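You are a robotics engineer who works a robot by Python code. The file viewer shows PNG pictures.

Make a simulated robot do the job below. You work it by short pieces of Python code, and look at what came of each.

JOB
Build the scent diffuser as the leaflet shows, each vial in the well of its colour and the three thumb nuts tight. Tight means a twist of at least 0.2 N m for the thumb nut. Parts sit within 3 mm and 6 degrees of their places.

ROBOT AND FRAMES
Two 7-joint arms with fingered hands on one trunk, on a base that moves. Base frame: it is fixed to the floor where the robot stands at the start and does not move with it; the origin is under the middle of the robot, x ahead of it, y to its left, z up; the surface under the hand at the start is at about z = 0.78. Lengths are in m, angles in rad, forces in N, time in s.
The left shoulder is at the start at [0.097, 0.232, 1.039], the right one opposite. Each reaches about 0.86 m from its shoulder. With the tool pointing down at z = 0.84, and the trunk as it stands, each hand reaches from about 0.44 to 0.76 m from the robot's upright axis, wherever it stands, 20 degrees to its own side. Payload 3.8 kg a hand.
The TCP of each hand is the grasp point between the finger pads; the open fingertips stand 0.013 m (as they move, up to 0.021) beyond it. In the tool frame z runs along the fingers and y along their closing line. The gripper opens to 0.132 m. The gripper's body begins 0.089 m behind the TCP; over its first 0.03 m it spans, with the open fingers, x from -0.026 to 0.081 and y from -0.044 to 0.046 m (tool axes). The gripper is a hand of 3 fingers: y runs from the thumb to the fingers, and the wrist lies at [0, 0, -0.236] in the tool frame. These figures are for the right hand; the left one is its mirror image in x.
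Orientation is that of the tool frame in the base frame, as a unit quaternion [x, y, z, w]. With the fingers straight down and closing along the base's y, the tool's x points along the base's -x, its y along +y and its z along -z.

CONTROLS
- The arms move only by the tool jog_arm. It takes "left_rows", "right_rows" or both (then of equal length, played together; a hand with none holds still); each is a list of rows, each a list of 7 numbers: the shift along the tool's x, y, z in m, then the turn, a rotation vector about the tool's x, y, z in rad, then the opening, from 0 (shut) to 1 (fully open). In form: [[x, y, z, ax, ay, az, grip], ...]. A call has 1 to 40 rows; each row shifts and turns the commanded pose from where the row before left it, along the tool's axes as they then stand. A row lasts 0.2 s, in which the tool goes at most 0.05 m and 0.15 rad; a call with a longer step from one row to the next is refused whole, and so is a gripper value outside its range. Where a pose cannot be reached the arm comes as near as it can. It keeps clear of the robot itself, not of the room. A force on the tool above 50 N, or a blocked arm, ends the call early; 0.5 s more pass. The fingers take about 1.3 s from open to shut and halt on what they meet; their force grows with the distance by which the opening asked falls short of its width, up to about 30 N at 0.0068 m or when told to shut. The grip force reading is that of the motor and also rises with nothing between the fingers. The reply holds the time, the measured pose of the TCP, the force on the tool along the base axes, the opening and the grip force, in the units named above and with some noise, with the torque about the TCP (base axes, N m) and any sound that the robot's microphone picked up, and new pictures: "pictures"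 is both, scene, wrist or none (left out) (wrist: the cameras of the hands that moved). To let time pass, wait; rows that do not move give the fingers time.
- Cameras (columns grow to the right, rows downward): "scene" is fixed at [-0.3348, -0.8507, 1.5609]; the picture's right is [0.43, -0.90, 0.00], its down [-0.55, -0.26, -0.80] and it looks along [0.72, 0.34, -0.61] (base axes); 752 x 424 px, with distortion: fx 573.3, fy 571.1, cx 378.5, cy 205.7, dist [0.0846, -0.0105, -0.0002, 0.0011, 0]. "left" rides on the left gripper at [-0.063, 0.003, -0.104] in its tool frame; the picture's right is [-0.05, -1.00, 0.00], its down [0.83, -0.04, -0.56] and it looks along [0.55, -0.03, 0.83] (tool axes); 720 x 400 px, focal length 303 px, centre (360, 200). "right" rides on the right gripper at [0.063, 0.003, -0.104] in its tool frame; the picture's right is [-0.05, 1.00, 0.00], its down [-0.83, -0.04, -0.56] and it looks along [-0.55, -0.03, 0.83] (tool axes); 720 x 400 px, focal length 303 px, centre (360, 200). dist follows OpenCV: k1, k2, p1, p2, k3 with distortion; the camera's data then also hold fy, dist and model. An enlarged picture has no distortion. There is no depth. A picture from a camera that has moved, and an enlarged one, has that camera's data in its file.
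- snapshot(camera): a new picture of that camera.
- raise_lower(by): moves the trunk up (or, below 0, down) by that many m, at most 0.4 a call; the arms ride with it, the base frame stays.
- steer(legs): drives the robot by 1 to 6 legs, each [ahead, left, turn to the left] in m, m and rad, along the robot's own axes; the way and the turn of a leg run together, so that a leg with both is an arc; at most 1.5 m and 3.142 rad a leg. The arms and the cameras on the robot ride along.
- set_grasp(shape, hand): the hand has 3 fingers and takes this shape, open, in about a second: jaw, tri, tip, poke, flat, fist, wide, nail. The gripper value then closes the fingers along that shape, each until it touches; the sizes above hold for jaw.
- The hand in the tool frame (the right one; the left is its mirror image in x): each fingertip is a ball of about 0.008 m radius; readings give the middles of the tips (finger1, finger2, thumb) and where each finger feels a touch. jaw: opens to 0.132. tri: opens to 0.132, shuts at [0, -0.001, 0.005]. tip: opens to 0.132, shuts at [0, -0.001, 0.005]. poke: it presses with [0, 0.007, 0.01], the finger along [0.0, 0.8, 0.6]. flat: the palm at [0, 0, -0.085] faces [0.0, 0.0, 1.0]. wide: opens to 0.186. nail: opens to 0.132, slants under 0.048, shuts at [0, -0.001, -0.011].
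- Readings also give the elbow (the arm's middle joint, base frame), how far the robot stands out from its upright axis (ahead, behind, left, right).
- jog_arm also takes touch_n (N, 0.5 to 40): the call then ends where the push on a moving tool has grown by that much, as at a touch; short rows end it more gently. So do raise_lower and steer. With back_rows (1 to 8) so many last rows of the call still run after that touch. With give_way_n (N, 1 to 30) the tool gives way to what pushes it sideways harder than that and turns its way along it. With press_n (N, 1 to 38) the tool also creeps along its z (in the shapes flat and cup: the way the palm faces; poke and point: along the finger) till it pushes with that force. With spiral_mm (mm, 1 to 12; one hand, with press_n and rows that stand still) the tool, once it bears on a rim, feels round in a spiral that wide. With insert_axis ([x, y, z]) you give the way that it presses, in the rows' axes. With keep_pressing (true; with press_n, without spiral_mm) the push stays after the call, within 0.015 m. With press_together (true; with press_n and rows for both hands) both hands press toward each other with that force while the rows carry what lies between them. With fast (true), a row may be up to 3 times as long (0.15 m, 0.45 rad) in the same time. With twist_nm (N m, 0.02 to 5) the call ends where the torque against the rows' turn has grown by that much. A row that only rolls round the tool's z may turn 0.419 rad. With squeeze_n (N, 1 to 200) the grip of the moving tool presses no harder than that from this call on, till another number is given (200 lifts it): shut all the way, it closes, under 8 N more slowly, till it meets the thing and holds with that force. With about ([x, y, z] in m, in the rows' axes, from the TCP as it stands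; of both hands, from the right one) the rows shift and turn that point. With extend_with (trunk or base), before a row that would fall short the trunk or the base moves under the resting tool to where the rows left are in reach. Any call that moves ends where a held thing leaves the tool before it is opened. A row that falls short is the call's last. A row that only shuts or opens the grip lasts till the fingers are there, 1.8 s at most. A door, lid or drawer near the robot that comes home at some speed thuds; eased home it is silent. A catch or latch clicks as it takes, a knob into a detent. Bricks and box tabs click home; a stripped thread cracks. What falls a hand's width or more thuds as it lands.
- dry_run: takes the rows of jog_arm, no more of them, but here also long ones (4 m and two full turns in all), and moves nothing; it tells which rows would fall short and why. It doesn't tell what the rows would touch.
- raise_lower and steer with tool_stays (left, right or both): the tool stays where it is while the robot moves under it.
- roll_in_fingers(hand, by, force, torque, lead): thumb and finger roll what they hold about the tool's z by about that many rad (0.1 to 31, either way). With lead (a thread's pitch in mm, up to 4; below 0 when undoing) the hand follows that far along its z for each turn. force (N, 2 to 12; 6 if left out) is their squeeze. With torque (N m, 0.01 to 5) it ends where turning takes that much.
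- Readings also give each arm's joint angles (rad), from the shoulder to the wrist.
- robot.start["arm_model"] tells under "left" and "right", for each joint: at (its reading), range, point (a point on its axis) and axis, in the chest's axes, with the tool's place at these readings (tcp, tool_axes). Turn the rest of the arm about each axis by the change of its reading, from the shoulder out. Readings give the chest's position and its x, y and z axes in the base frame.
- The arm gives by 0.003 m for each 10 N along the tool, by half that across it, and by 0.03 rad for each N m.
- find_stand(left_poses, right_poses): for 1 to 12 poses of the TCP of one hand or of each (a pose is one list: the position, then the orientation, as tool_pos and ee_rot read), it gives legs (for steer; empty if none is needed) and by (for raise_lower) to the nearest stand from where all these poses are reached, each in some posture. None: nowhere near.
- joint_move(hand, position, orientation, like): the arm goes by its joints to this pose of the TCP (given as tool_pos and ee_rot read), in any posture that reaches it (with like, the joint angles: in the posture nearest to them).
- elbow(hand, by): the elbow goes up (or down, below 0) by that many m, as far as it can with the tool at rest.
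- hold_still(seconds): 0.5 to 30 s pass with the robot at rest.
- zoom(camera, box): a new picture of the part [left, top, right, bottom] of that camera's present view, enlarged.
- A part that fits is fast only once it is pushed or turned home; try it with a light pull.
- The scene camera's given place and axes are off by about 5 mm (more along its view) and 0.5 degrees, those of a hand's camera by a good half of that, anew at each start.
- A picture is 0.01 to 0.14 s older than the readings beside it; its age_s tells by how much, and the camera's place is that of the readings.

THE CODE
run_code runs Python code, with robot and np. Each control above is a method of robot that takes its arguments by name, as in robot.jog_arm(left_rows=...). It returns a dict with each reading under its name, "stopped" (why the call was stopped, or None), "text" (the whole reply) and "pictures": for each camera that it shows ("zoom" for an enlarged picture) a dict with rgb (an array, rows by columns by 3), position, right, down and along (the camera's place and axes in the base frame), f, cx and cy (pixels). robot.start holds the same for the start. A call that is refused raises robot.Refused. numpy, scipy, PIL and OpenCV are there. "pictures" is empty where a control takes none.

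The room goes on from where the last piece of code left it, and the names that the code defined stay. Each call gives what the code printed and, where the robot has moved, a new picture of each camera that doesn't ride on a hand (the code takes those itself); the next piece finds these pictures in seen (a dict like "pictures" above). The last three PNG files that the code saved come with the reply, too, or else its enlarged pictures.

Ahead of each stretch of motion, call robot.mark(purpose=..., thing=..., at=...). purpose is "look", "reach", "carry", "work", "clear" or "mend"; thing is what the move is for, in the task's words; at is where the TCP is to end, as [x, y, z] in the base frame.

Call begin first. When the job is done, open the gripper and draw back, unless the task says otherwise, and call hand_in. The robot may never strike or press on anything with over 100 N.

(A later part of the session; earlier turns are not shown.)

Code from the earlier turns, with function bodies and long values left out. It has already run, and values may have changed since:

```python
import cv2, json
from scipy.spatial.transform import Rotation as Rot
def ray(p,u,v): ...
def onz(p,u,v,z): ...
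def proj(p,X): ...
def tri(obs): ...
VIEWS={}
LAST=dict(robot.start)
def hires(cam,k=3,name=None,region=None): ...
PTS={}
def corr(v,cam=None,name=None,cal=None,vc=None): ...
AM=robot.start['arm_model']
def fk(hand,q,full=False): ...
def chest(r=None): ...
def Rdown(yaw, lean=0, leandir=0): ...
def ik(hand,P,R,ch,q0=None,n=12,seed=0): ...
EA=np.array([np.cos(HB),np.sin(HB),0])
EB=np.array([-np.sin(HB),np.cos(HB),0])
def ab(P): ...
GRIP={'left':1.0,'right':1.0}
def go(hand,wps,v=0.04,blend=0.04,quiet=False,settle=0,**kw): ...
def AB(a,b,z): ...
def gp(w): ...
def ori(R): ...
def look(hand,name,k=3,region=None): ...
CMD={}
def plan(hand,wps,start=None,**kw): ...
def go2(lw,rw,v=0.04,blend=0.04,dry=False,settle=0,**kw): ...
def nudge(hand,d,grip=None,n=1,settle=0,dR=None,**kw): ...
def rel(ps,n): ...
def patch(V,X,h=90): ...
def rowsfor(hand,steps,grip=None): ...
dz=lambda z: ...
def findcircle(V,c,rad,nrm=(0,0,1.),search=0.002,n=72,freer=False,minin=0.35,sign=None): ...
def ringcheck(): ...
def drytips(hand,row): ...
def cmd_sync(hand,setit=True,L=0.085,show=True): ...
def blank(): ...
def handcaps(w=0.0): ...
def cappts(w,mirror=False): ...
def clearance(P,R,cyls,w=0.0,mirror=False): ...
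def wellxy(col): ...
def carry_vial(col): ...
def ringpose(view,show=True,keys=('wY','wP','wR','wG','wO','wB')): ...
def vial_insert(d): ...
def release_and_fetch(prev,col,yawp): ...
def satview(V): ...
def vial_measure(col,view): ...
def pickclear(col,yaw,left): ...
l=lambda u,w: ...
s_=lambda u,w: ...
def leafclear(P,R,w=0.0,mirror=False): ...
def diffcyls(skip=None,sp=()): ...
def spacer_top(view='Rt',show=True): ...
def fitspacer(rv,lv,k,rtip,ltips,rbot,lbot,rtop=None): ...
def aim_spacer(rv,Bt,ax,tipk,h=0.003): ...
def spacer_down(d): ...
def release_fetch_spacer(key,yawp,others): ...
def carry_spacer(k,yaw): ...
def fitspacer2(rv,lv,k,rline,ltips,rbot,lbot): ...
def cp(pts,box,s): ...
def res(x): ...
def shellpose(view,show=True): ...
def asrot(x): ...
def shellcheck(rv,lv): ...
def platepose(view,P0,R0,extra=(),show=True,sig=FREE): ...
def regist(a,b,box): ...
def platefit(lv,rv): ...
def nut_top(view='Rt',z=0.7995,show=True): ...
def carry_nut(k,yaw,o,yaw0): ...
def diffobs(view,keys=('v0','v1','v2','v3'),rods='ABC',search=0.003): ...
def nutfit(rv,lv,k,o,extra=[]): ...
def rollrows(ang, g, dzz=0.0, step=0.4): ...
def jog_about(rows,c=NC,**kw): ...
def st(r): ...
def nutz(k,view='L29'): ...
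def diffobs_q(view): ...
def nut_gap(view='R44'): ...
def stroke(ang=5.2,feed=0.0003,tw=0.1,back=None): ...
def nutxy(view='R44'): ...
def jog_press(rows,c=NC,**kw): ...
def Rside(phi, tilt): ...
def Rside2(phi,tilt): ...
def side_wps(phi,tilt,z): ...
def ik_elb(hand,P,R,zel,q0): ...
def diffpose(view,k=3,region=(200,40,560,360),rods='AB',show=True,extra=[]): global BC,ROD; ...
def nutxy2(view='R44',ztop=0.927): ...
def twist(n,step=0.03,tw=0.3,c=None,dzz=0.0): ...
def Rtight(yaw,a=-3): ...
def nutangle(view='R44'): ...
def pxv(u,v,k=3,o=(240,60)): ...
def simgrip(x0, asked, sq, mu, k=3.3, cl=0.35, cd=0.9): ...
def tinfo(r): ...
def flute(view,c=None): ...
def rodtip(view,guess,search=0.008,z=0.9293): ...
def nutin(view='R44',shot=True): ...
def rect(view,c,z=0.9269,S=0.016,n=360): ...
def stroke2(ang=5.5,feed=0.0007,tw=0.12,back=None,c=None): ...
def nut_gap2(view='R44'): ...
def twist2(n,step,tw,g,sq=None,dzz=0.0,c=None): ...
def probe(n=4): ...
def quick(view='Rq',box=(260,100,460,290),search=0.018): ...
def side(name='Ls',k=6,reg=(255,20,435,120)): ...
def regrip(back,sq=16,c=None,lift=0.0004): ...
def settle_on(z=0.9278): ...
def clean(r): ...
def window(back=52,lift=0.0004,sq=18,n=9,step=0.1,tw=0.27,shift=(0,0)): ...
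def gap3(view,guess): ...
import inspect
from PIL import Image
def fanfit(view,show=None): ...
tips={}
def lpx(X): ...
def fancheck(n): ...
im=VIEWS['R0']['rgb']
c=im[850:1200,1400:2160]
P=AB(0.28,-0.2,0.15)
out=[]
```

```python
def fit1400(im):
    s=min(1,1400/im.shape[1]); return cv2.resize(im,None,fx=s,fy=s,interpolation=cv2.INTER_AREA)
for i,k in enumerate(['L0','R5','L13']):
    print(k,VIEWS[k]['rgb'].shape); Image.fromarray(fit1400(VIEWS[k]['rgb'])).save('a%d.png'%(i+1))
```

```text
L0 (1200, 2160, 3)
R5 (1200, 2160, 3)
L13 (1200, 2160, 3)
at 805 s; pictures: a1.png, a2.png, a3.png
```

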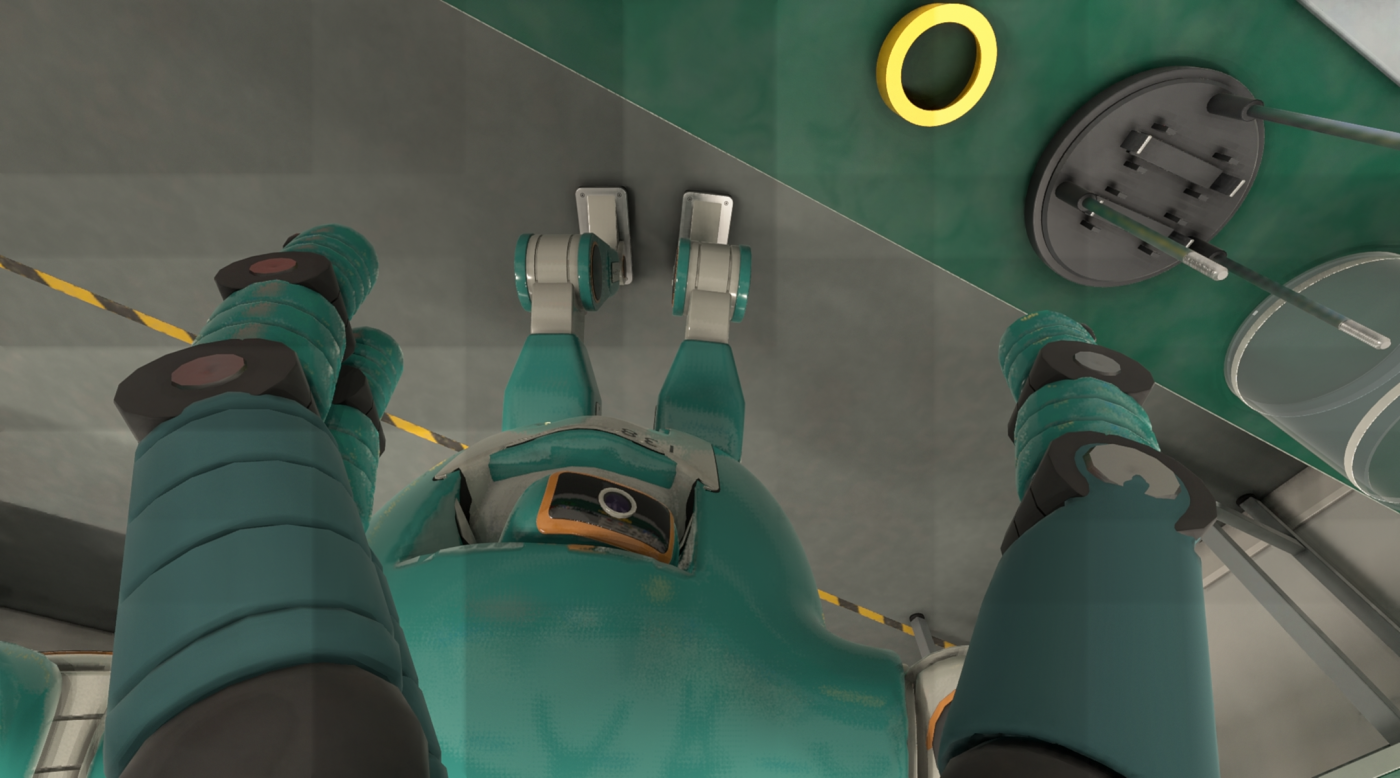

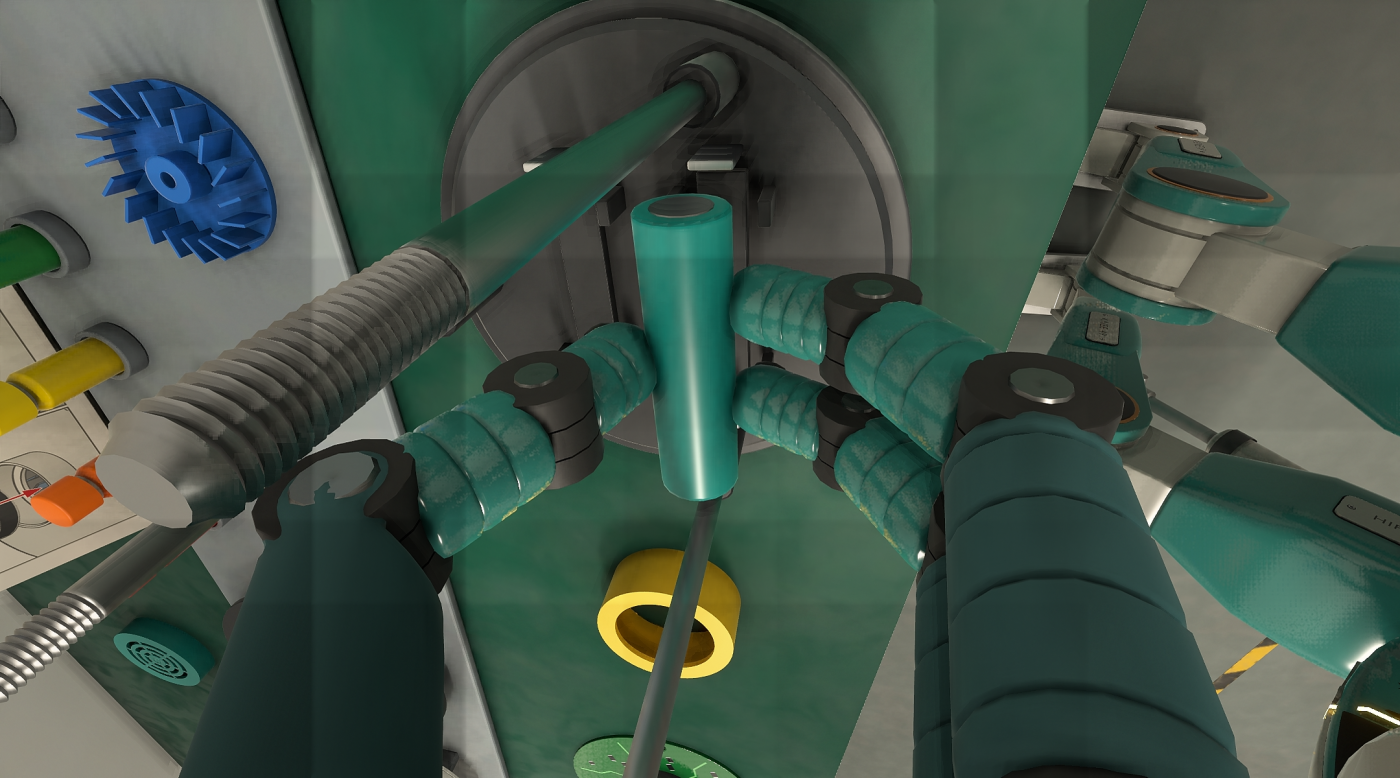

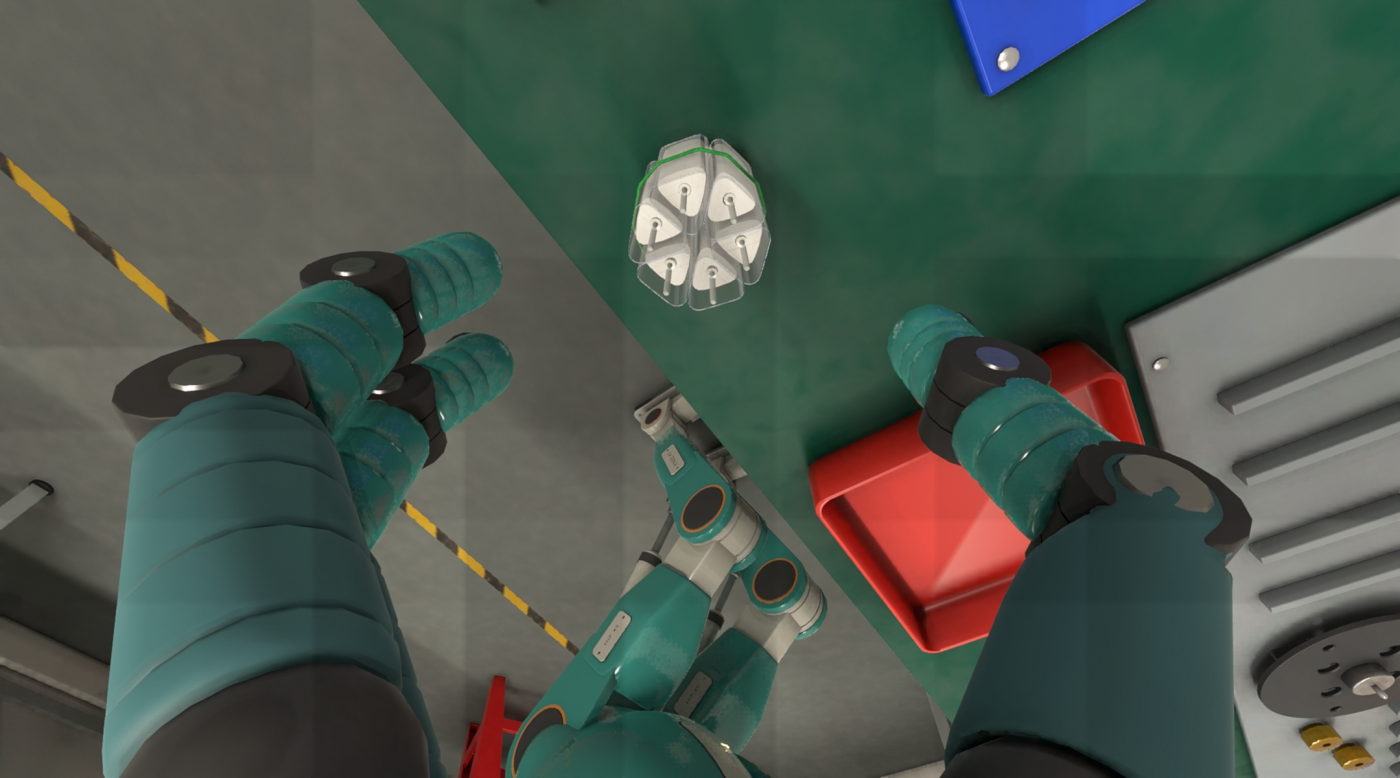

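```python
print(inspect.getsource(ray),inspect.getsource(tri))
def onb(view,u,v,b):
    V=corr(view); o=np.array(V['position']); d=(u-V['cx'])/V['f']*V['right']+(v-V['cy'])/V['f']*V['down']+V['along']
    t=(b-o@EB)/(d@EB); X=o+t*d; return np.r_[ab(X),X[2]]
def ona(view,u,v,a):
    V=corr(view); o=np.array(V['position']); d=(u-V['cx'])/V['f']*V['right']+(v-V['cy'])/V['f']*V['down']+V['along']
    t=(a-o@EA)/(d@EA); X=o+t*d; return np.r_[ab(X),X[2]]
s=2160/1400
print('L knee outer',onb('L13',703*s,508*s,0.17),'R knee inner',onb('L13',775*s,580*s,-0.06),'R knee front',onb('L13',826*s,600*s,-0.16))
print('R knee outer R5',onb('R5',1210*s,183*s,-0.16),onb('R5',1130*s,165*s,-0.16))
# bench leg in S0
for a in (0.37,0.39,0.41):
    print(a,'leg top',ona('S0',522/0.65,605/0.65,a),'leg bottom',ona('S0',560/0.65,815/0.65,a),'far leg',ona('S0',192/0.65,275/0.65,a),ona('S0',225/0.65,345/0.65,a))
# cap
V=corr('S1')
def px(u,v): return 700+(u+0.5)/3-0.5,230+(v+0.5)/3-0.5
for z in (0.81,0.815,0.82,0.825):
    g=onz(V,*px(481,222),z); f=findcircle(V,g,0.068,search=0.006,freer=True,n=144,minin=0.3); print(z,f)
V0=corr('S0'); print('bottom',findcircle(V0,np.array([0.883,0.041,0.78]),0.068,search=0.008,n=288,minin=0.1))
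# wall
print('wall',[ab(onz(corr('S102'),u,v,0.78)) for u,v in [(260,0),(728,268)]])
blank()
```

```text
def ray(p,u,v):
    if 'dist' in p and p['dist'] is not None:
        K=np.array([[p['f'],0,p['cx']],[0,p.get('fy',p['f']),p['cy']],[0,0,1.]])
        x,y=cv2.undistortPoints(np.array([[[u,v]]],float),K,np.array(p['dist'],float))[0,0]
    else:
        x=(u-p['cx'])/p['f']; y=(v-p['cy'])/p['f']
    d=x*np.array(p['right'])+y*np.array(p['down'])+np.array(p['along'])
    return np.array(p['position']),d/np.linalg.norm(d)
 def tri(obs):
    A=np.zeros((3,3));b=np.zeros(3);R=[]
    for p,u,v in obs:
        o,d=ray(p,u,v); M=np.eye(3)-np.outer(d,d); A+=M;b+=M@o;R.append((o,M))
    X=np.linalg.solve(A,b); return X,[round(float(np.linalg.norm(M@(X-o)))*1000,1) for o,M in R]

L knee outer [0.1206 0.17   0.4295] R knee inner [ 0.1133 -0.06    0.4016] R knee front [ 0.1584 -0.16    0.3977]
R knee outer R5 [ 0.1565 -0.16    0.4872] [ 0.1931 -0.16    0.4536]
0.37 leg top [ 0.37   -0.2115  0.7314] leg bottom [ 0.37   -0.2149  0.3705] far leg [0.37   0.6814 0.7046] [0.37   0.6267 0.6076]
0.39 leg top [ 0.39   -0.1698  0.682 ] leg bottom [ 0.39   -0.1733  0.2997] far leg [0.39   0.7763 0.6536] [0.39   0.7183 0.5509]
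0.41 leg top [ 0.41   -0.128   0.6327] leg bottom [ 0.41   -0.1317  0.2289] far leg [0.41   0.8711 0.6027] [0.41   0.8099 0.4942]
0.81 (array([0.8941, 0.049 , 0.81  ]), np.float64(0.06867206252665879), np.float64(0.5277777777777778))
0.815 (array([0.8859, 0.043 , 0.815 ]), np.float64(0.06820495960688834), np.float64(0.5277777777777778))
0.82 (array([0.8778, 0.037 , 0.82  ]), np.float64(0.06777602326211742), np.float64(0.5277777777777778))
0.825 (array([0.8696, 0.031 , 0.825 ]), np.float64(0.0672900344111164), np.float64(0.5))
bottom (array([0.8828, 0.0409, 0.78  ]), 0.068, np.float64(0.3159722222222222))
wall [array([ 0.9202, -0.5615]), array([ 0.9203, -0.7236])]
at 805 s; pictures: z0.png
```

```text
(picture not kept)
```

```python
V=corr('S101'); print('grille',[ (z,findcircle(V,onz(V,630,399,z),0.029,search=0.004,freer=True,minin=0.25)) for z in (0.79,0.793,0.796)])
print('grille bottom',findcircle(corr('S0'),np.array([0.79,-0.18,0.78]),0.029,search=0.01,n=144,minin=0.15))
V=corr('S102'); print('filter',[(z,findcircle(V,onz(V,280,178,z),0.023,search=0.003,freer=True)) for z in (0.788,0.79,0.792)], findcircle(V,np.array([0.526,-0.899,0.78]),0.023,search=0.004,n=144,minin=0.15))
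def ps(P,R): return [float(x) for x in np.r_[P,R.as_quat()]]
CAP=np.array([0.8828,0.0409,0.817]); GRI=np.array([0.79,-0.18,0.793]); FIL=PTS['filter'].copy(); D=np.array([0.341,-0.3326,0.0])
for yc in (20,66,110):
    r=robot.find_stand(left_poses=[ps(CAP+dz(0.015),Rdown(yc)),ps(CAP+dz(0.07),Rdown(yc))]); print('cap',yc,r['text'][:300])
    r=robot.find_stand(left_poses=[ps(GRI+dz(0.003),Rdown(yc)),ps(GRI+dz(0.07),Rdown(yc))]); print('gri',yc,r['text'][:300])
for yc in (160,200,248,290):
    r=robot.find_stand(right_poses=[ps(FIL+dz(0.003),Rdown(yc)),ps(FIL+dz(0.07),Rdown(yc))]); print('fil',yc,r['text'][:300])
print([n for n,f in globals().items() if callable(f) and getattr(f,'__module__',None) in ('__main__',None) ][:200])
blank()
```

```text
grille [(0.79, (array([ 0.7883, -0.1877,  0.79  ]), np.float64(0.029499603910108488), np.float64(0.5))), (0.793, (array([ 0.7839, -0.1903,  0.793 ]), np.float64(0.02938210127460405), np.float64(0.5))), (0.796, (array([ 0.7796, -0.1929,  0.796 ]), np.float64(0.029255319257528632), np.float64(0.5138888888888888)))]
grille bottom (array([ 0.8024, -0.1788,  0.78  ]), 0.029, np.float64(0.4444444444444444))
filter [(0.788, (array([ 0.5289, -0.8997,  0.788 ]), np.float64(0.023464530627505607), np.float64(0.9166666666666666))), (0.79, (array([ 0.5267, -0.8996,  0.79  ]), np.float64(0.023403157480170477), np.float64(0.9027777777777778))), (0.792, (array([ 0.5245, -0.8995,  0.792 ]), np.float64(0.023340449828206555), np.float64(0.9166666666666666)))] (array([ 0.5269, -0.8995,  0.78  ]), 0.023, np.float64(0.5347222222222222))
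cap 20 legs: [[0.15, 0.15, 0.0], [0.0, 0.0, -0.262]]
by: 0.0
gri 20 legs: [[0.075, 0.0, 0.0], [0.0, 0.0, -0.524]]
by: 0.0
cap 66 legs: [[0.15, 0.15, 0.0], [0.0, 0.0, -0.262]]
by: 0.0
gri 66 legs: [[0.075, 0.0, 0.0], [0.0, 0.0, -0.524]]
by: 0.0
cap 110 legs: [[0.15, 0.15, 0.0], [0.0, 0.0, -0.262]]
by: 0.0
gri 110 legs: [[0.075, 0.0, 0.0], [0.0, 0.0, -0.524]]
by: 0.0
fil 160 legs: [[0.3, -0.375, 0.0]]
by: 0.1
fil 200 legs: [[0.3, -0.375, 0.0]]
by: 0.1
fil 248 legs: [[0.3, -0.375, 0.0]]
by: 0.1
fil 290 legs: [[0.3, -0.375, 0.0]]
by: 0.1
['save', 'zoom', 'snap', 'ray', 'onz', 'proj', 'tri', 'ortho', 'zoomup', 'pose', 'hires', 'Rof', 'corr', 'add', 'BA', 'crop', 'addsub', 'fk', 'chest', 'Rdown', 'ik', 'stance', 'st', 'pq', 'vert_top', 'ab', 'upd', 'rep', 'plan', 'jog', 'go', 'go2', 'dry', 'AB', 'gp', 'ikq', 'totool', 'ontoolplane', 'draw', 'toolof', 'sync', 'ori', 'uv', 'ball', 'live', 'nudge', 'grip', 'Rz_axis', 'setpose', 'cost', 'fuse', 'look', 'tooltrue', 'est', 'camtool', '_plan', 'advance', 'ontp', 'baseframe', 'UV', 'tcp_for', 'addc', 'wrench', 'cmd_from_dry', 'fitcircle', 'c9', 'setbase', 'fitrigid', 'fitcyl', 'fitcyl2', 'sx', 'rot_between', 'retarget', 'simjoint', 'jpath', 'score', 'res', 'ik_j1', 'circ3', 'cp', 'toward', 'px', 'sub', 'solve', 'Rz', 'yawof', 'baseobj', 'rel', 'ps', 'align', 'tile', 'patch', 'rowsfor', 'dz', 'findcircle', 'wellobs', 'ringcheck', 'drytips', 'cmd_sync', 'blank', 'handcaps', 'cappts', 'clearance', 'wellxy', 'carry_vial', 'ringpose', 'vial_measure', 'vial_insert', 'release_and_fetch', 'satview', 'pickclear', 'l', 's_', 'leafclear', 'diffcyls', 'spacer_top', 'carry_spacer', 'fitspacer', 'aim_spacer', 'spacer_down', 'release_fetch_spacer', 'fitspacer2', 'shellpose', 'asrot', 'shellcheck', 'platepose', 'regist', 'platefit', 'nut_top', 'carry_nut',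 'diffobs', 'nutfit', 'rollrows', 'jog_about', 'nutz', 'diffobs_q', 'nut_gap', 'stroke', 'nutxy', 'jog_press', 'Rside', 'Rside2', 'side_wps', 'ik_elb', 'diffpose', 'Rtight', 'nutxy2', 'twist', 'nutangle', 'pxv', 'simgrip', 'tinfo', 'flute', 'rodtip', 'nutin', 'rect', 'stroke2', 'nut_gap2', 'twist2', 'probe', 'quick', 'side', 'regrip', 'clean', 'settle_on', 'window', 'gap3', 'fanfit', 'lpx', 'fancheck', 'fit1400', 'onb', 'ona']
at 805 s; pictures: scene, z0.png
```

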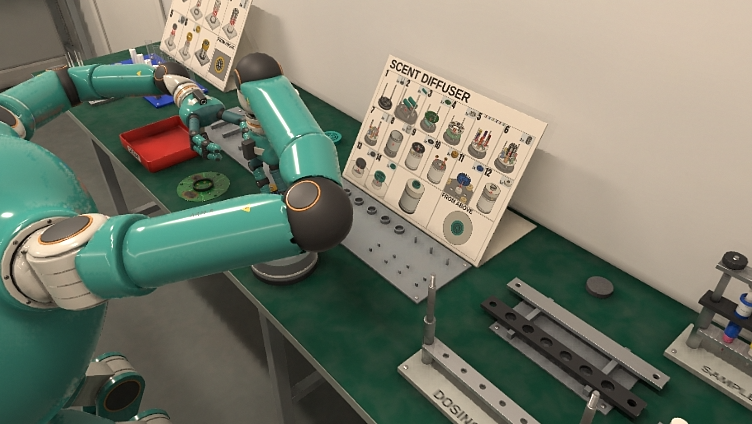

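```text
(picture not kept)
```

```python
for h in ('left','right'): print(h,[j['range'] for j in AM[h]['joints']] if 'joints' in AM[h] else AM[h].keys())
blank()
```

```text
left dict_keys(['at', 'range', 'point', 'axis', 'slides', 'tcp', 'tool_axes'])
right dict_keys(['at', 'range', 'point', 'axis', 'slides', 'tcp', 'tool_axes'])
at 805 s; pictures: z0.png
```

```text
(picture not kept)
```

```python
def ony(view,u,v,y):
    o,d=ray(corr(view),u,v); t=(y-o[1])/d[1]; return o+t*d
s=2160/1400
print('L0 cam',corr('L0')['position'])
print('chest cam',ony('L0',617*s,503*s,0),'belly',ony('L0',600*s,420*s,0), 'upper chest',ony('L0',620*s,600*s,0))
for h in ('left','right'): print(h,np.round(AM[h]['range'],2).tolist()); print(np.round(AM[h]['point'],3).tolist(),AM[h]['tcp'])
T,A,pts=fk('left',LAST['left_joint angles'],True); print([round(np.linalg.norm(pts[i]-pts[j]),3) for i,j in((1,3),(3,5),(0,1),(5,6))],np.linalg.norm(T-pts[5]))
c,C=chest(); print('L shoulder',ab(c+C@pts[1]),(c+C@pts[1])[2])
# chest silhouette in the scene picture
Vs=corr('S0')
sp=seen['scene']; 
for u,v in [(104,300),(100,340),(85,385),(75,160),(40,138)]:
    o,d=ray(sp,u,v); print((u,v),[np.r_[ab(X),X[2]].round(3).tolist() for X in [o+d*((b-o@EB)/(d@EB)) for b in (-0.1,0)]])
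for k in ['R14','R28','R31']: print(k,VIEWS[k]['rgb'].shape)
Image.fromarray(fit1400(VIEWS['R14']['rgb'])).save('a1.png'); Image.fromarray(fit1400(VIEWS['L19']['rgb'])).save('a2.png')
```

```text
L0 cam [ 0.4249 -0.0697  1.1669]
chest cam [-0.0622  0.      0.6783] belly [0.1192 0.     0.7626] upper chest [-0.2326  0.      0.682 ]
left [[-1.15, 2.97], [-0.4, 2.57], [-2.57, 2.57], [0.03, 2.51], [-2.86, 2.86], [-2.01, 2.01], [-3.0, 3.0]]
[[0.02, 0.174, 0.0], [0.032, 0.232, 0.035], [0.088, 0.231, 0.114], [0.21, 0.201, 0.304], [0.196, 0.113, 0.349], [0.13, -0.073, 0.393], [0.158, -0.073, 0.346]] [0.2512, -0.0728, 0.1907]
right [[-1.15, 2.97], [-0.4, 2.57], [-2.57, 2.57], [0.03, 2.51], [-2.86, 2.86], [-2.01, 2.01], [-3.0, 3.0]]
[[0.02, -0.174, 0.0], [0.037, -0.24, 0.008], [-0.009, -0.306, 0.062], [-0.091, -0.462, 0.207], [-0.01, -0.464, 0.264], [0.175, -0.428, 0.34], [0.203, -0.428, 0.292]] [0.2961, -0.4277, 0.1369]
[np.float64(0.324), np.float64(0.299), np.float64(0.069), np.float64(0.055)] 0.2362736939341047
L shoulder [0.1087 0.2427] 1.0152249497983818
(104, 300) [[0.13, -0.1, 0.844], [0.142, 0.0, 0.756]]
(100, 340) [[0.101, -0.1, 0.765], [0.11, 0.0, 0.668]]
(85, 385) [[0.054, -0.1, 0.683], [0.057, -0.0, 0.576]]
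(75, 160) [[0.164, -0.1, 1.108], [0.18, -0.0, 1.052]]
(40, 138) [[0.135, -0.1, 1.155], [0.148, -0.0, 1.105]]
R14 (1200, 2160, 3)
R28 (1200, 2160, 3)
R31 (1120, 1440, 3)
at 805 s; pictures: a1.png, a2.png
```

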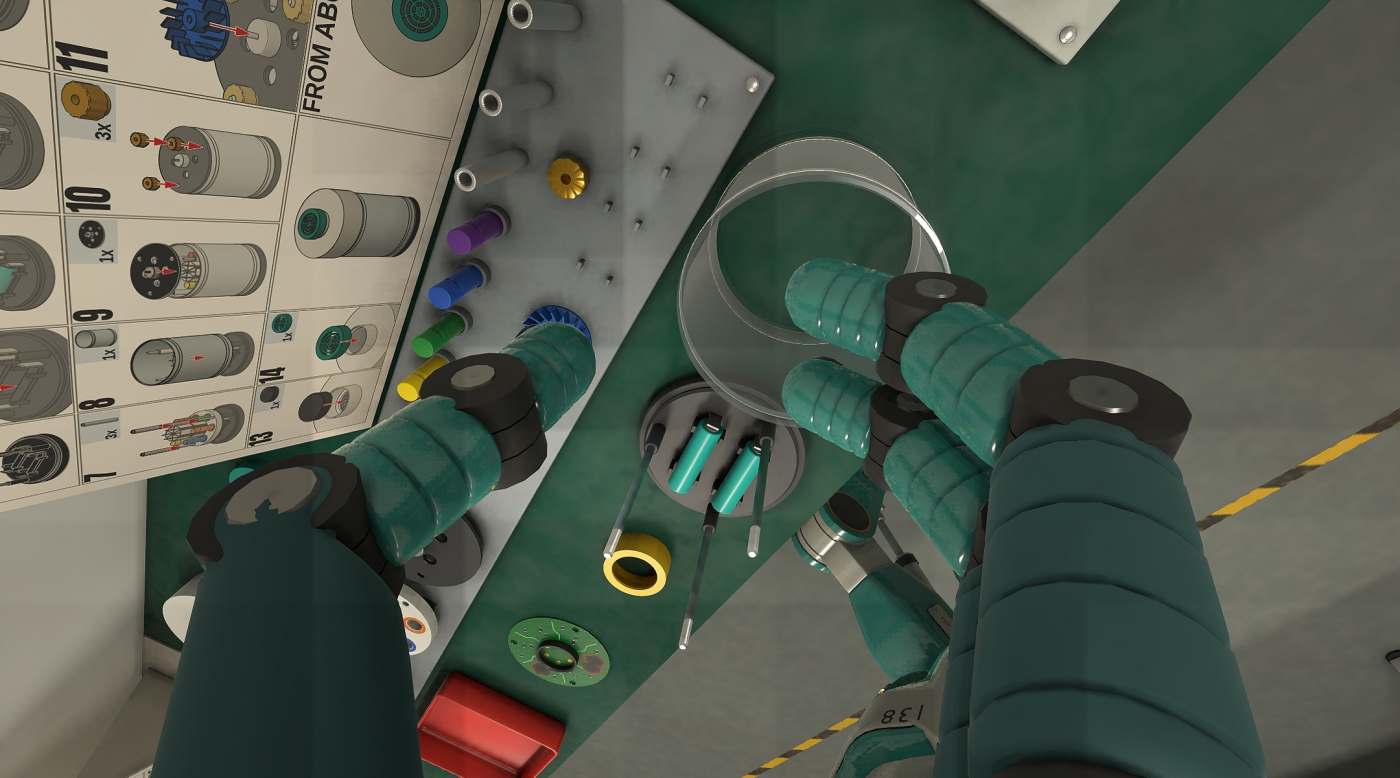

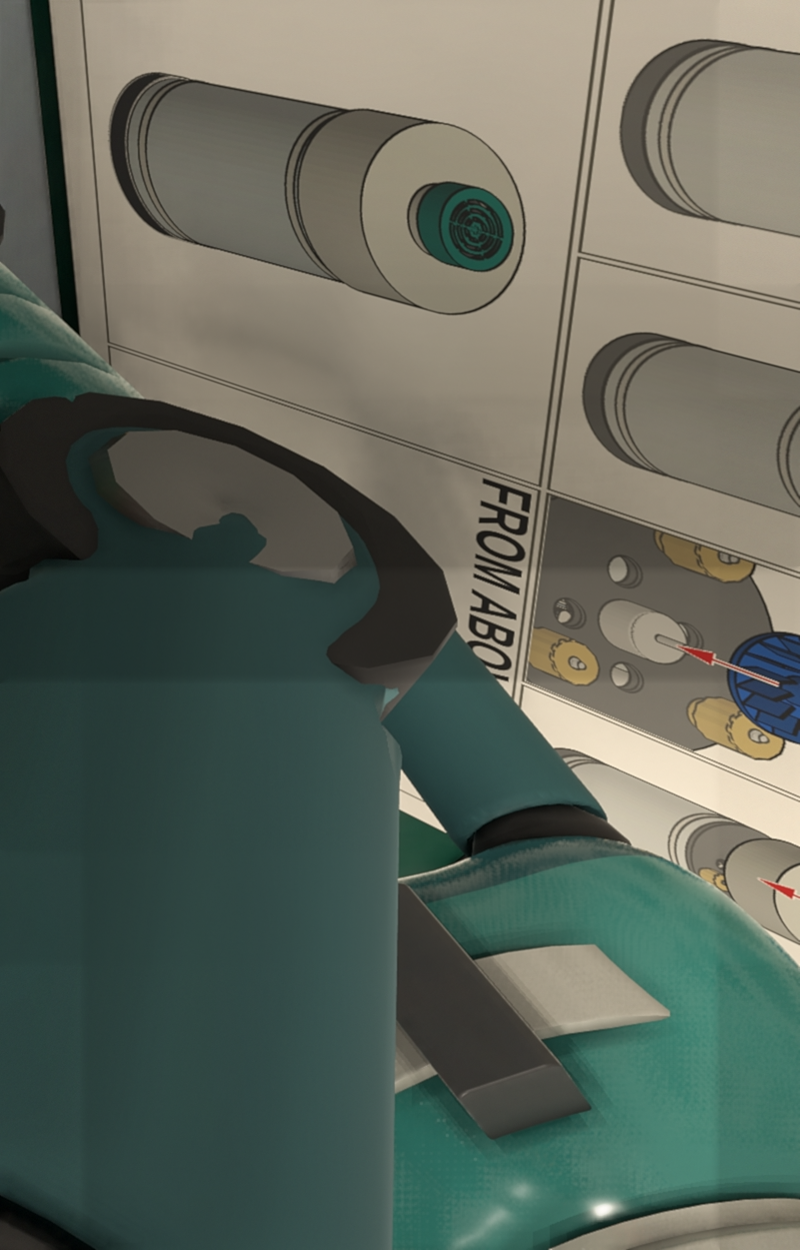

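```python
GRI=np.array([0.8024,-0.1788,0.78]); FIL=np.array([0.5268,-0.8995,0.78]); CAP=np.array([0.8828,0.0409,0.78]); D=np.array([0.341,-0.3326,0.0])
print(ab(GRI),ab(FIL),ab(CAP),ab(D))
x,y,h0=LAST['robot x, y, heading']; RP=np.array([x,y,0]); c0,C0=chest()
def st_chest(a,b,dh):
    Rr=Rot.from_euler('z',np.radians(-23.5+dh)-h0); return AB(a,b,0)+Rr.apply(c0-RP),Rr.as_matrix()@C0
def reach(hand,P,R,ch,n=4):
    o=sorted(ik(hand,P,R,ch,q0=LAST[hand+'_joint angles'],n=n),key=lambda t:(t[0],t[1]))[0]; return o
def shoulder(hand,ch): return ch[0]+ch[1]@np.array([0.032,0.232*(1 if hand=='left' else -1),0.02])
for a,b,dh in [(0.12,0.0,0),(0.12,0.08,0),(0.11,0.05,-10),(0.10,0.05,-20),(0.10,0.1,-20),(0.08,0.1,-30),(0.12,0.15,-15)]:
    ch=st_chest(a,b,dh); S_=shoulder('left',ch)
    print((a,b,dh),'sh',ab(S_).round(2),[round(float(np.linalg.norm(P+dz(z+0.236)-S_)),3) for P,z in((CAP,0.05),(GRI,0.015),(D,0.96),(D,1.0))],'D in robot frame',Rot.from_euler('z',23.5-dh,degrees=True).apply(D-AB(a,b,0)).round(2))
for a,b,dh in [(0.12,-0.3,10),(0.12,-0.3,20),(0.10,-0.35,20),(0.08,-0.4,30),(0.10,-0.45,20),(0.12,-0.45,10),(0.06,-0.5,35)]:
    ch=st_chest(a,b,dh); S_=shoulder('right',ch); SL_=shoulder('left',ch)
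    print((a,b,dh),'sh',ab(S_).round(2),[round(float(np.linalg.norm(P+dz(z+0.236)-S_)),3) for P,z in((FIL,0.015),(D,0.97))],'left-D',round(float(np.linalg.norm(D+dz(1.2)-SL_)),3),'D in robot frame',Rot.from_euler('z',23.5-dh,degrees=True).apply(D-AB(a,b,0)).round(2))
blank()
```

```text
[0.8071 0.156 ] [ 0.8418 -0.6148] [0.7933 0.3895] [ 0.4453 -0.169 ]
(0.12, 0.0, 0) sh [0.21 0.23] [0.608, 0.604, 0.496, 0.511] D in robot frame [ 0.33 -0.17  0.  ]
(0.12, 0.08, 0) sh [0.21 0.31] [0.592, 0.619, 0.562, 0.576] D in robot frame [ 0.33 -0.25  0.  ]
(0.11, 0.05, -10) sh [0.24 0.26] [0.573, 0.581, 0.509, 0.524] D in robot frame [ 0.37 -0.16  0.  ]
(0.1, 0.05, -20) sh [0.26 0.24] [0.555, 0.552, 0.478, 0.493] D in robot frame [ 0.4  -0.09  0.  ]
(0.1, 0.1, -20) sh [0.26 0.29] [0.544, 0.561, 0.521, 0.535] D in robot frame [ 0.42 -0.13  0.  ]
(0.08, 0.1, -30) sh [0.27 0.26] [0.541, 0.545, 0.49, 0.506] D in robot frame [ 0.45 -0.05  0.  ]
(0.12, 0.15, -15) sh [0.26 0.35] [0.532, 0.576, 0.576, 0.589] D in robot frame [ 0.4  -0.22  0.  ]
(0.12, -0.3, 10) sh [ 0.25 -0.51] [0.602, 0.438] left-D 0.348 D in robot frame [0.34 0.07 0.  ]
(0.12, -0.3, 20) sh [ 0.28 -0.49] [0.572, 0.403] left-D 0.385 D in robot frame [0.35 0.01 0.  ]
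(0.1, -0.35, 20) sh [ 0.26 -0.54] [0.583, 0.451] left-D 0.39 D in robot frame [0.39 0.05 0.  ]
(0.08, -0.4, 30) sh [ 0.27 -0.56] [0.571, 0.463] left-D 0.442 D in robot frame [0.43 0.02 0.  ]
(0.1, -0.45, 20) sh [ 0.26 -0.64] [0.579, 0.536] left-D 0.386 D in robot frame [0.42 0.15 0.  ]
(0.12, -0.45, 10) sh [ 0.25 -0.66] [0.596, 0.564] left-D 0.333 D in robot frame [0.37 0.22 0.  ]
(0.06, -0.5, 35) sh [ 0.27 -0.64] [0.575, 0.536] left-D 0.488 D in robot frame [0.51 0.05 0.  ]
at 805 s; pictures: z0.png
```

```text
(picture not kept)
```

```python
print(LAST['left_fingertips'],LAST['left_finger_gap'])
V=corr('S1'); print('neighbour leaflet foot',ab(onz(V,662,290,0.78)),'its stand',ab(onz(V,876,222,0.78)))
V=corr('S0'); 
print('post1',ona('S0',843/0.65,535/0.65,0.48),'post2',ona('S0',1150/0.65,760/0.65,0.48),'sample rack post',ab(onz(V,1333/0.65,665/0.65,0.79)),'corner',ab(onz(V,1282/0.65,685/0.65,0.785)))
V=corr('RB1'); print('stool',ab(onz(V,950,615,0)),ab(onz(V,840,655,0)),'bench2 leg',ab(onz(V,1355,572,0)))
def eqpose(P,R,stand):
    a,b,dh=stand; x,y,h=LAST['robot x, y, heading']; Rr=Rot.from_euler('z',h-np.radians(-23.5+dh))
    return np.array([x,y,0])+Rr.apply(np.array(P)-AB(a,b,0)),Rr*R
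def longrows(start,wps,g=0.5):
    P,R=start; rows=[]
    for Q,S in wps:
        rows.append([float(v) for v in np.r_[R.inv().apply(Q-P),(R.inv()*S).as_rotvec(),g]]); P,R=Q,S
    return rows
ST1=(0.09,0.08,-25)
Lw=[(AB(0.47,0.2,1.0),Rdown(135,35,50))]+[eqpose(P,R,ST1) for P,R in [(CAP+dz(0.16),Rdown(100)),(CAP+dz(0.05),Rdown(100)),(CAP+dz(0.12),Rdown(100)),(AB(0.55,0.05,1.0),Rdown(60)),(D+dz(1.0),Rdown(30)),(D+dz(0.955),Rdown(30)),(D+dz(1.0),Rdown(30)),(GRI+dz(0.12),Rdown(80)),(GRI+dz(0.015),Rdown(80))]]
park=np.array([x,y,0])+Rot.from_euler('z',h0).apply([0.25,-0.50,0.96])
Rw=[(CMD['right'][0]+dz(0.045),Rdown(248)),(park,Rdown(200))]; Rw+=[Rw[-1]]*(len(Lw)-len(Rw))
print([ab(P).round(2).tolist() for P,R in Lw])
print(robot.dry_run(left_rows=longrows(CMD['left'],Lw),right_rows=longrows(CMD['right'],Rw))['text'])
blank()
```

```text
[[-0.012, 0.0354, 0.0051], [0.0123, 0.0345, 0.0049], [0.0006, -0.037, 0.0044]] 0.0556
neighbour leaflet foot [0.7305 0.5689] its stand [0.9172 0.5617]
post1 [ 0.48   -0.5242  0.985 ] post2 [ 0.48   -0.7787  0.9853] sample rack post [ 0.8335 -0.785 ] corner [ 0.7851 -0.7653]
stool [-0.8958 -0.7473] [-1.0659 -0.4654] bench2 leg [-0.7572 -1.7439]
[[0.47, 0.2], [0.52, 0.59], [0.52, 0.59], [0.52, 0.59], [0.45, 0.18], [0.45, -0.07], [0.45, -0.07], [0.45, -0.07], [0.63, 0.38], [0.63, 0.38]]
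every row is in reach
left fingertips at the last pose, as now bent (base frame): [[0.731, 0.135, 0.781], [0.708, 0.128, 0.782], [0.739, 0.062, 0.783]]
right fingertips at the last pose, as now bent (base frame): [[0.028, -0.581, 0.953], [0.02, -0.559, 0.953], [0.082, -0.549, 0.954]]
at 805 s; pictures: scene, z0.png
```

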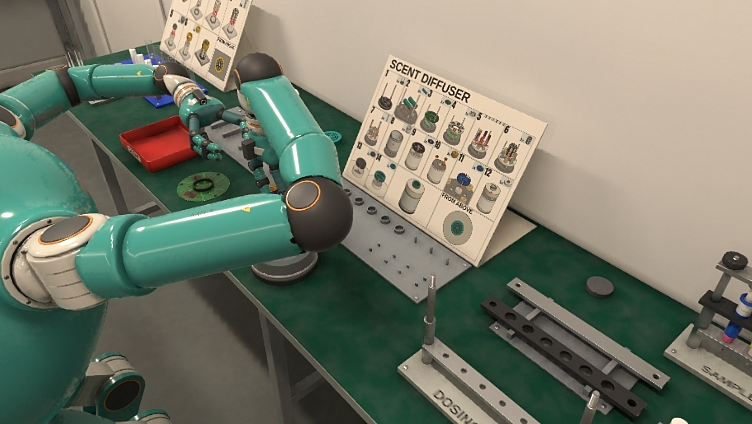

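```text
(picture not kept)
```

```python
robot.mark(purpose='clear',thing='fan',at=[0.342,-0.332,0.975])
r=nudge('right',np.zeros(3),grip=gp(0.060),n=1,quiet=True); tinfo(r)
r=go('right',[(CMD['right'][0]+dz(0.038),Rdown(248),gp(0.062))],v=0.02,quiet=True); st(r)
look('right','F10',3,(160,20,560,300)); Image.fromarray(VIEWS['F10']['rgb']).save('a2.png')
Image.fromarray(side('L7b')).save('a1.png')
V=corr('F10'); print('hub',findcircle(V,np.array([0.341,-0.3326,0.9326]),0.00626,search=0.002))
print('plate',findcircle(V,np.array([0.341,-0.3326,0.913]),0.065,search=0.002,n=144,minin=0.25))
for k in 'ABC': print(k,findcircle(V,tips[k],0.002,search=0.002))
```

```text
stop None t 805.7 P [ 0.3424 -0.3306  0.9372] F [-0.5, 0.3, 0.5] T [0.03, -0.01, -0.01] gap 0.0597 gf 0.1 q [2.17, 1.33, -1.14, 2.09, -1.19, 1.73, -0.28] None
   tips [[0.0114, 0.0375, 0.0057], [-0.0117, 0.0375, 0.005], [-0.0005, -0.0399, 0.0035]] None left [-0.4, 0.0, 0.5] [-0.02, 0.01, -0.02]
stop None t 806.8 P [ 0.3435 -0.3318  0.9749] F [-1.1, -0.3, -0.4] T [0.02, -0.01, -0.01] gap 0.0607 gf 0.1 q [2.24, 1.31, -1.1, 2.02, -1.13, 1.81, -0.28] None
hub (array([ 0.3414, -0.3329,  0.9326]), 0.00626, np.float64(1.0))
plate (array([ 0.3419, -0.3332,  0.913 ]), 0.065, np.float64(0.5277777777777778))
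A (array([ 0.2943, -0.3102,  0.9293]), 0.002, np.float64(1.0))
B (array([ 0.3784, -0.297 ,  0.9293]), 0.002, np.float64(1.0))
C (array([ 0.362 , -0.3807,  0.9293]), 0.002, np.float64(0.9722222222222222))
at 807 s; pictures: scene, a2.png, a1.png
```

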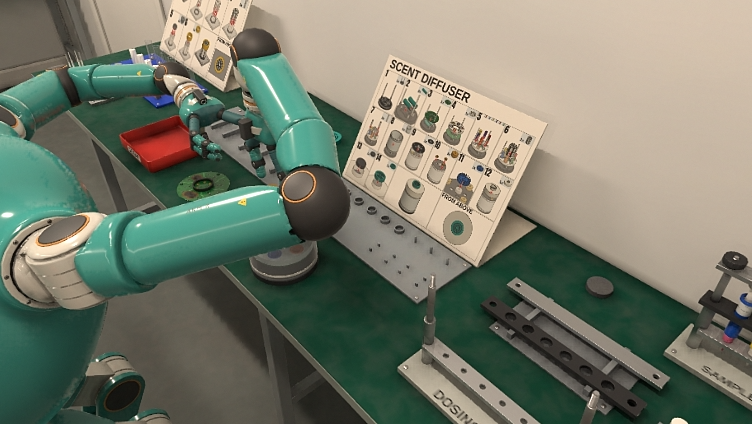

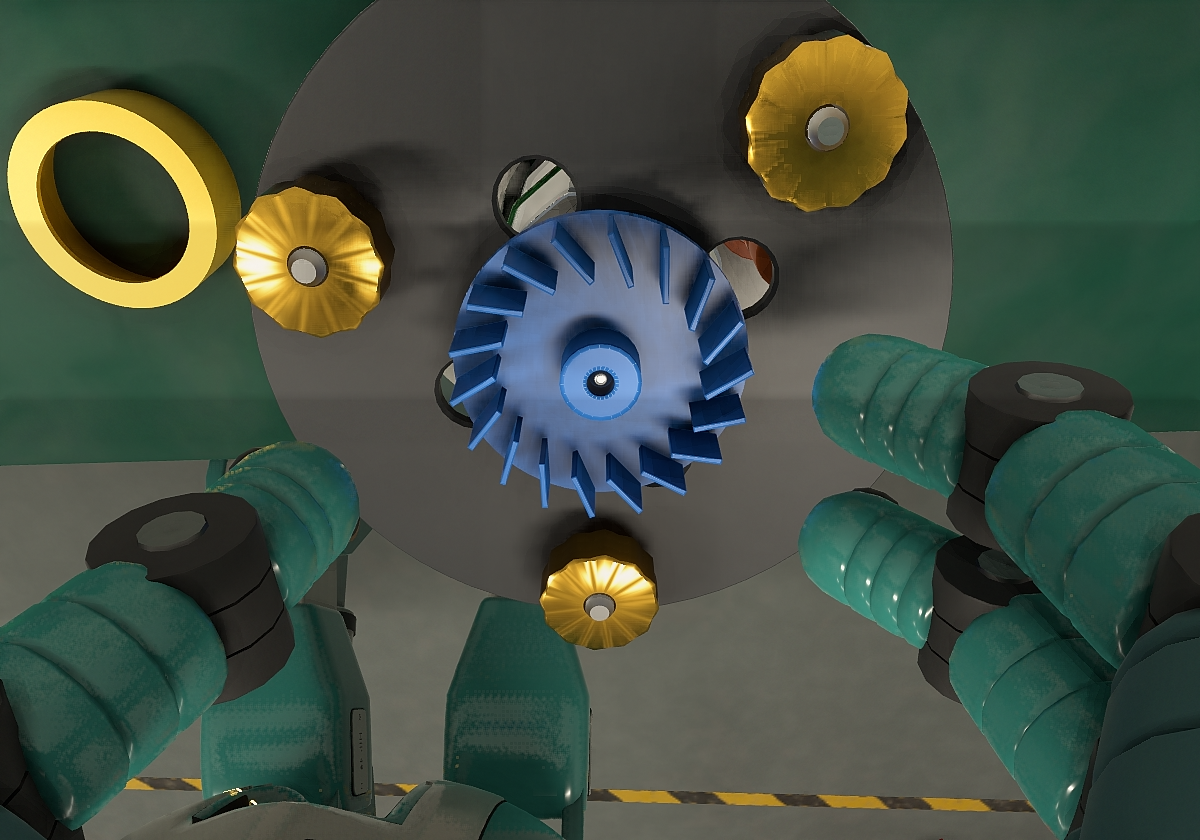

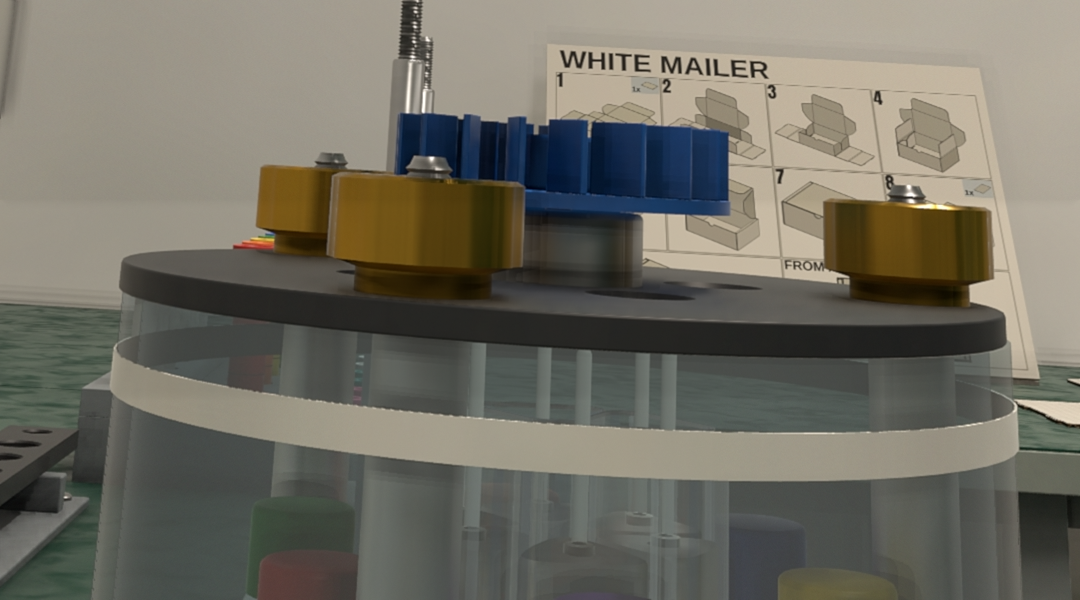

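```python
D=np.array([0.3413,-0.3328,0.0])
robot.mark(purpose='reach',thing='cap',at=[0.883,0.041,0.93])
Pl,Rl=eqpose(CAP+dz(0.155),Rdown(100),ST1); print(Pl,ori(Rl))
x,y,h0=LAST['robot x, y, heading']
park=np.array([x,y,0])+Rot.from_euler('z',h0).apply([0.25,-0.50,0.96])
lw=[(Pl,Rl,0.072/0.186)]
rw=[(AB(0.385,-0.27,0.985),Rdown(235),GRIP['right']),(park,Rdown(205),GRIP['right'])]
go2(lw,rw,v=0.045,blend=0.05,dry=True)
# camera / finger heights along the left path
rows=plan('left',lw,v=0.045); P,R=CMD['left']
for i,row in enumerate(rows):
    P=P+R.apply(row[:3]); R=R*Rot.from_rotvec(row[3:6])
    if i%3==0: X,Rr=cappts(0.027,True); W=P+R.apply(X); print(i,ab(P).round(2),(W[:,2]-Rr).min().round(3))
r=go2(lw,rw,v=0.045,blend=0.05)
```

```text
[0.7116 0.3309 0.935 ] yaw 125.41 z [ 0.  0. -1.]
16 every row is in reach
left fingertips at the last pose, as now bent (base frame): [[0.697, 0.368, 0.919], [0.677, 0.354, 0.919], [0.729, 0.302, 0.92]]
right fingertips at the last pose, as now bent (base frame): [[0.024, -0.586, 0.953], [0.014, -0.565, 0.953], [0.09, -0.543, 0.954]]
0 [0.47 0.02] 0.915
3 [0.48 0.14] 0.934
6 [0.49 0.27] 0.928
9 [0.5 0.4] 0.924
12 [0.51 0.53] 0.922
15 [0.52 0.59] 0.922
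stopped: None | t 810.5
 left P [0.7064 0.3351 0.9235] yaw 125.4 zaxis [-0.006 -0.013 -1.   ] F [0.4, -0.2, -0.1] T [0.0, 0.01, -0.02] gap 0.0696 gf 0.1 q [1.48, 1.66, -0.59, 1.15, -1.56, 1.9, -0.63]
 right P [ 0.052  -0.5581  0.9579] yaw 204.9 zaxis [ 0.004  0.002 -1.   ] F [0.6, -0.7, 0.5] T [0.0, 0.0, -0.01] gap 0.0608 gf 0.2 q [2.15, 2.54, -1.27, 2.16, -1.13, 1.84, -0.67]
 note: left joints allow a turn about the tool's z of: [2.269, -3.491] / right joints allow a turn about the tool's z of: [3.665, -2.269]
at 810 s; pictures: scene
```

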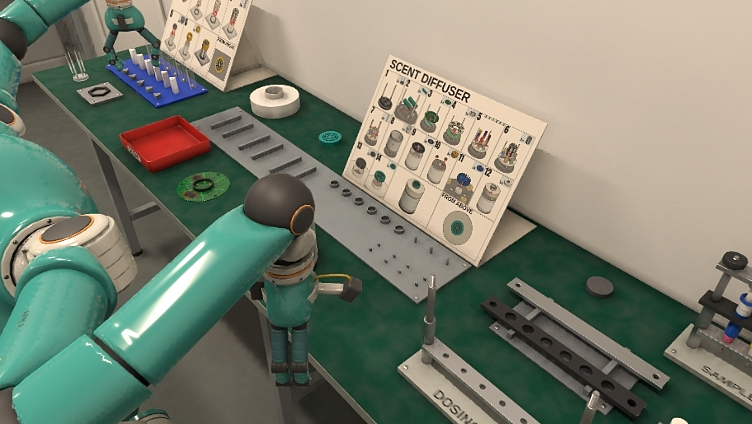

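```python
cmd_sync('left'); cmd_sync('right')
v,_=hires('scene',6,'S103',(235,75,355,155)); V=corr('S103')
fb=findcircle(V,CAP,0.068,search=0.003,n=288,minin=0.15); print('cap bottom',fb)
res_=[]
for z in np.arange(0.812,0.824,0.002): 
    f=findcircle(V,np.array([*fb[0][:2],z]),0.068,search=0.008,n=144,minin=0.3); print('top',z,f)
for z in np.arange(0.830,0.842,0.002): 
    f=findcircle(V,np.array([*fb[0][:2],z]),0.0265,search=0.006,n=72,minin=0.3,freer=True); print('neck',z,f)
gb=findcircle(V,GRI,0.0293,search=0.004,n=144,minin=0.15); print('grille bottom',gb)
for z in np.arange(0.788,0.798,0.002): print('g',z,findcircle(V,np.array([*gb[0][:2],z]),0.0293,search=0.008,n=72,minin=0.3,freer=True))
Image.fromarray(cv2.resize(v['rgb'],None,fx=2,fy=2,interpolation=cv2.INTER_CUBIC)).save('a1.png')
```

```text
cmd [0.7075 0.3322 0.9241] yaw 125.47 z [-0.005  -0.0117 -0.9999] n 12 res 0.22 | was [0.7116 0.3309 0.935 ] yaw 125.41 z [ 0.  0. -1.]
cmd [ 0.0533 -0.5599  0.9585] yaw 205.04 z [-0.0001  0.0004 -1.    ] n 7 res 0.40 | was [ 0.0529 -0.5599  0.96  ] yaw 205.00 z [-0. -0. -1.]
cap bottom (array([0.8835, 0.0412, 0.78  ]), 0.068, np.float64(0.4548611111111111))
top 0.812 (array([0.891, 0.047, 0.812]), 0.068, np.float64(0.7152777777777778))
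top 0.8140000000000001 (array([0.8877, 0.0443, 0.814 ]), 0.068, np.float64(0.8958333333333334))
top 0.8160000000000001 (array([0.8844, 0.0418, 0.816 ]), 0.068, np.float64(0.7361111111111112))
top 0.8180000000000001 (array([0.8811, 0.0395, 0.818 ]), 0.068, np.float64(0.8055555555555556))
top 0.8200000000000001 (array([0.8779, 0.037 , 0.82  ]), 0.068, np.float64(0.9097222222222222))
top 0.8220000000000001 None
neck 0.83 (array([0.8874, 0.044 , 0.83  ]), np.float64(0.024141976800423463), np.float64(0.6527777777777778))
neck 0.832 (array([0.8841, 0.0415, 0.832 ]), np.float64(0.024066186727067954), np.float64(0.6944444444444444))
neck 0.834 (array([0.8808, 0.0391, 0.834 ]), np.float64(0.023977581897116396), np.float64(0.7361111111111112))
neck 0.836 (array([0.8774, 0.0366, 0.836 ]), np.float64(0.023912952470319916), np.float64(0.6527777777777778))
neck 0.838 (array([0.8789, 0.0374, 0.838 ]), np.float64(0.02854542736583201), np.float64(0.2638888888888889))
neck 0.84 (array([0.877 , 0.0375, 0.84  ]), np.float64(0.02676307448627814), np.float64(0.3194444444444444))
neck 0.842 (array([0.878 , 0.0361, 0.842 ]), np.float64(0.02494115820013085), np.float64(0.3333333333333333))
grille bottom (array([ 0.8031, -0.1794,  0.78  ]), 0.0293, np.float64(0.6875))
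g 0.788 None
g 0.79 None
g 0.792 None
g 0.794 (array([ 0.8001, -0.1811,  0.794 ]), np.float64(0.02450634588783136), np.float64(0.4722222222222222))
g 0.796 (array([ 0.8022, -0.1792,  0.796 ]), np.float64(0.026364561584695634), np.float64(0.4444444444444444))
g 0.798 (array([ 0.8113, -0.1743,  0.798 ]), np.float64(0.028917836958506516), np.float64(0.5416666666666666))
at 810 s; pictures: scene, a1.png
```

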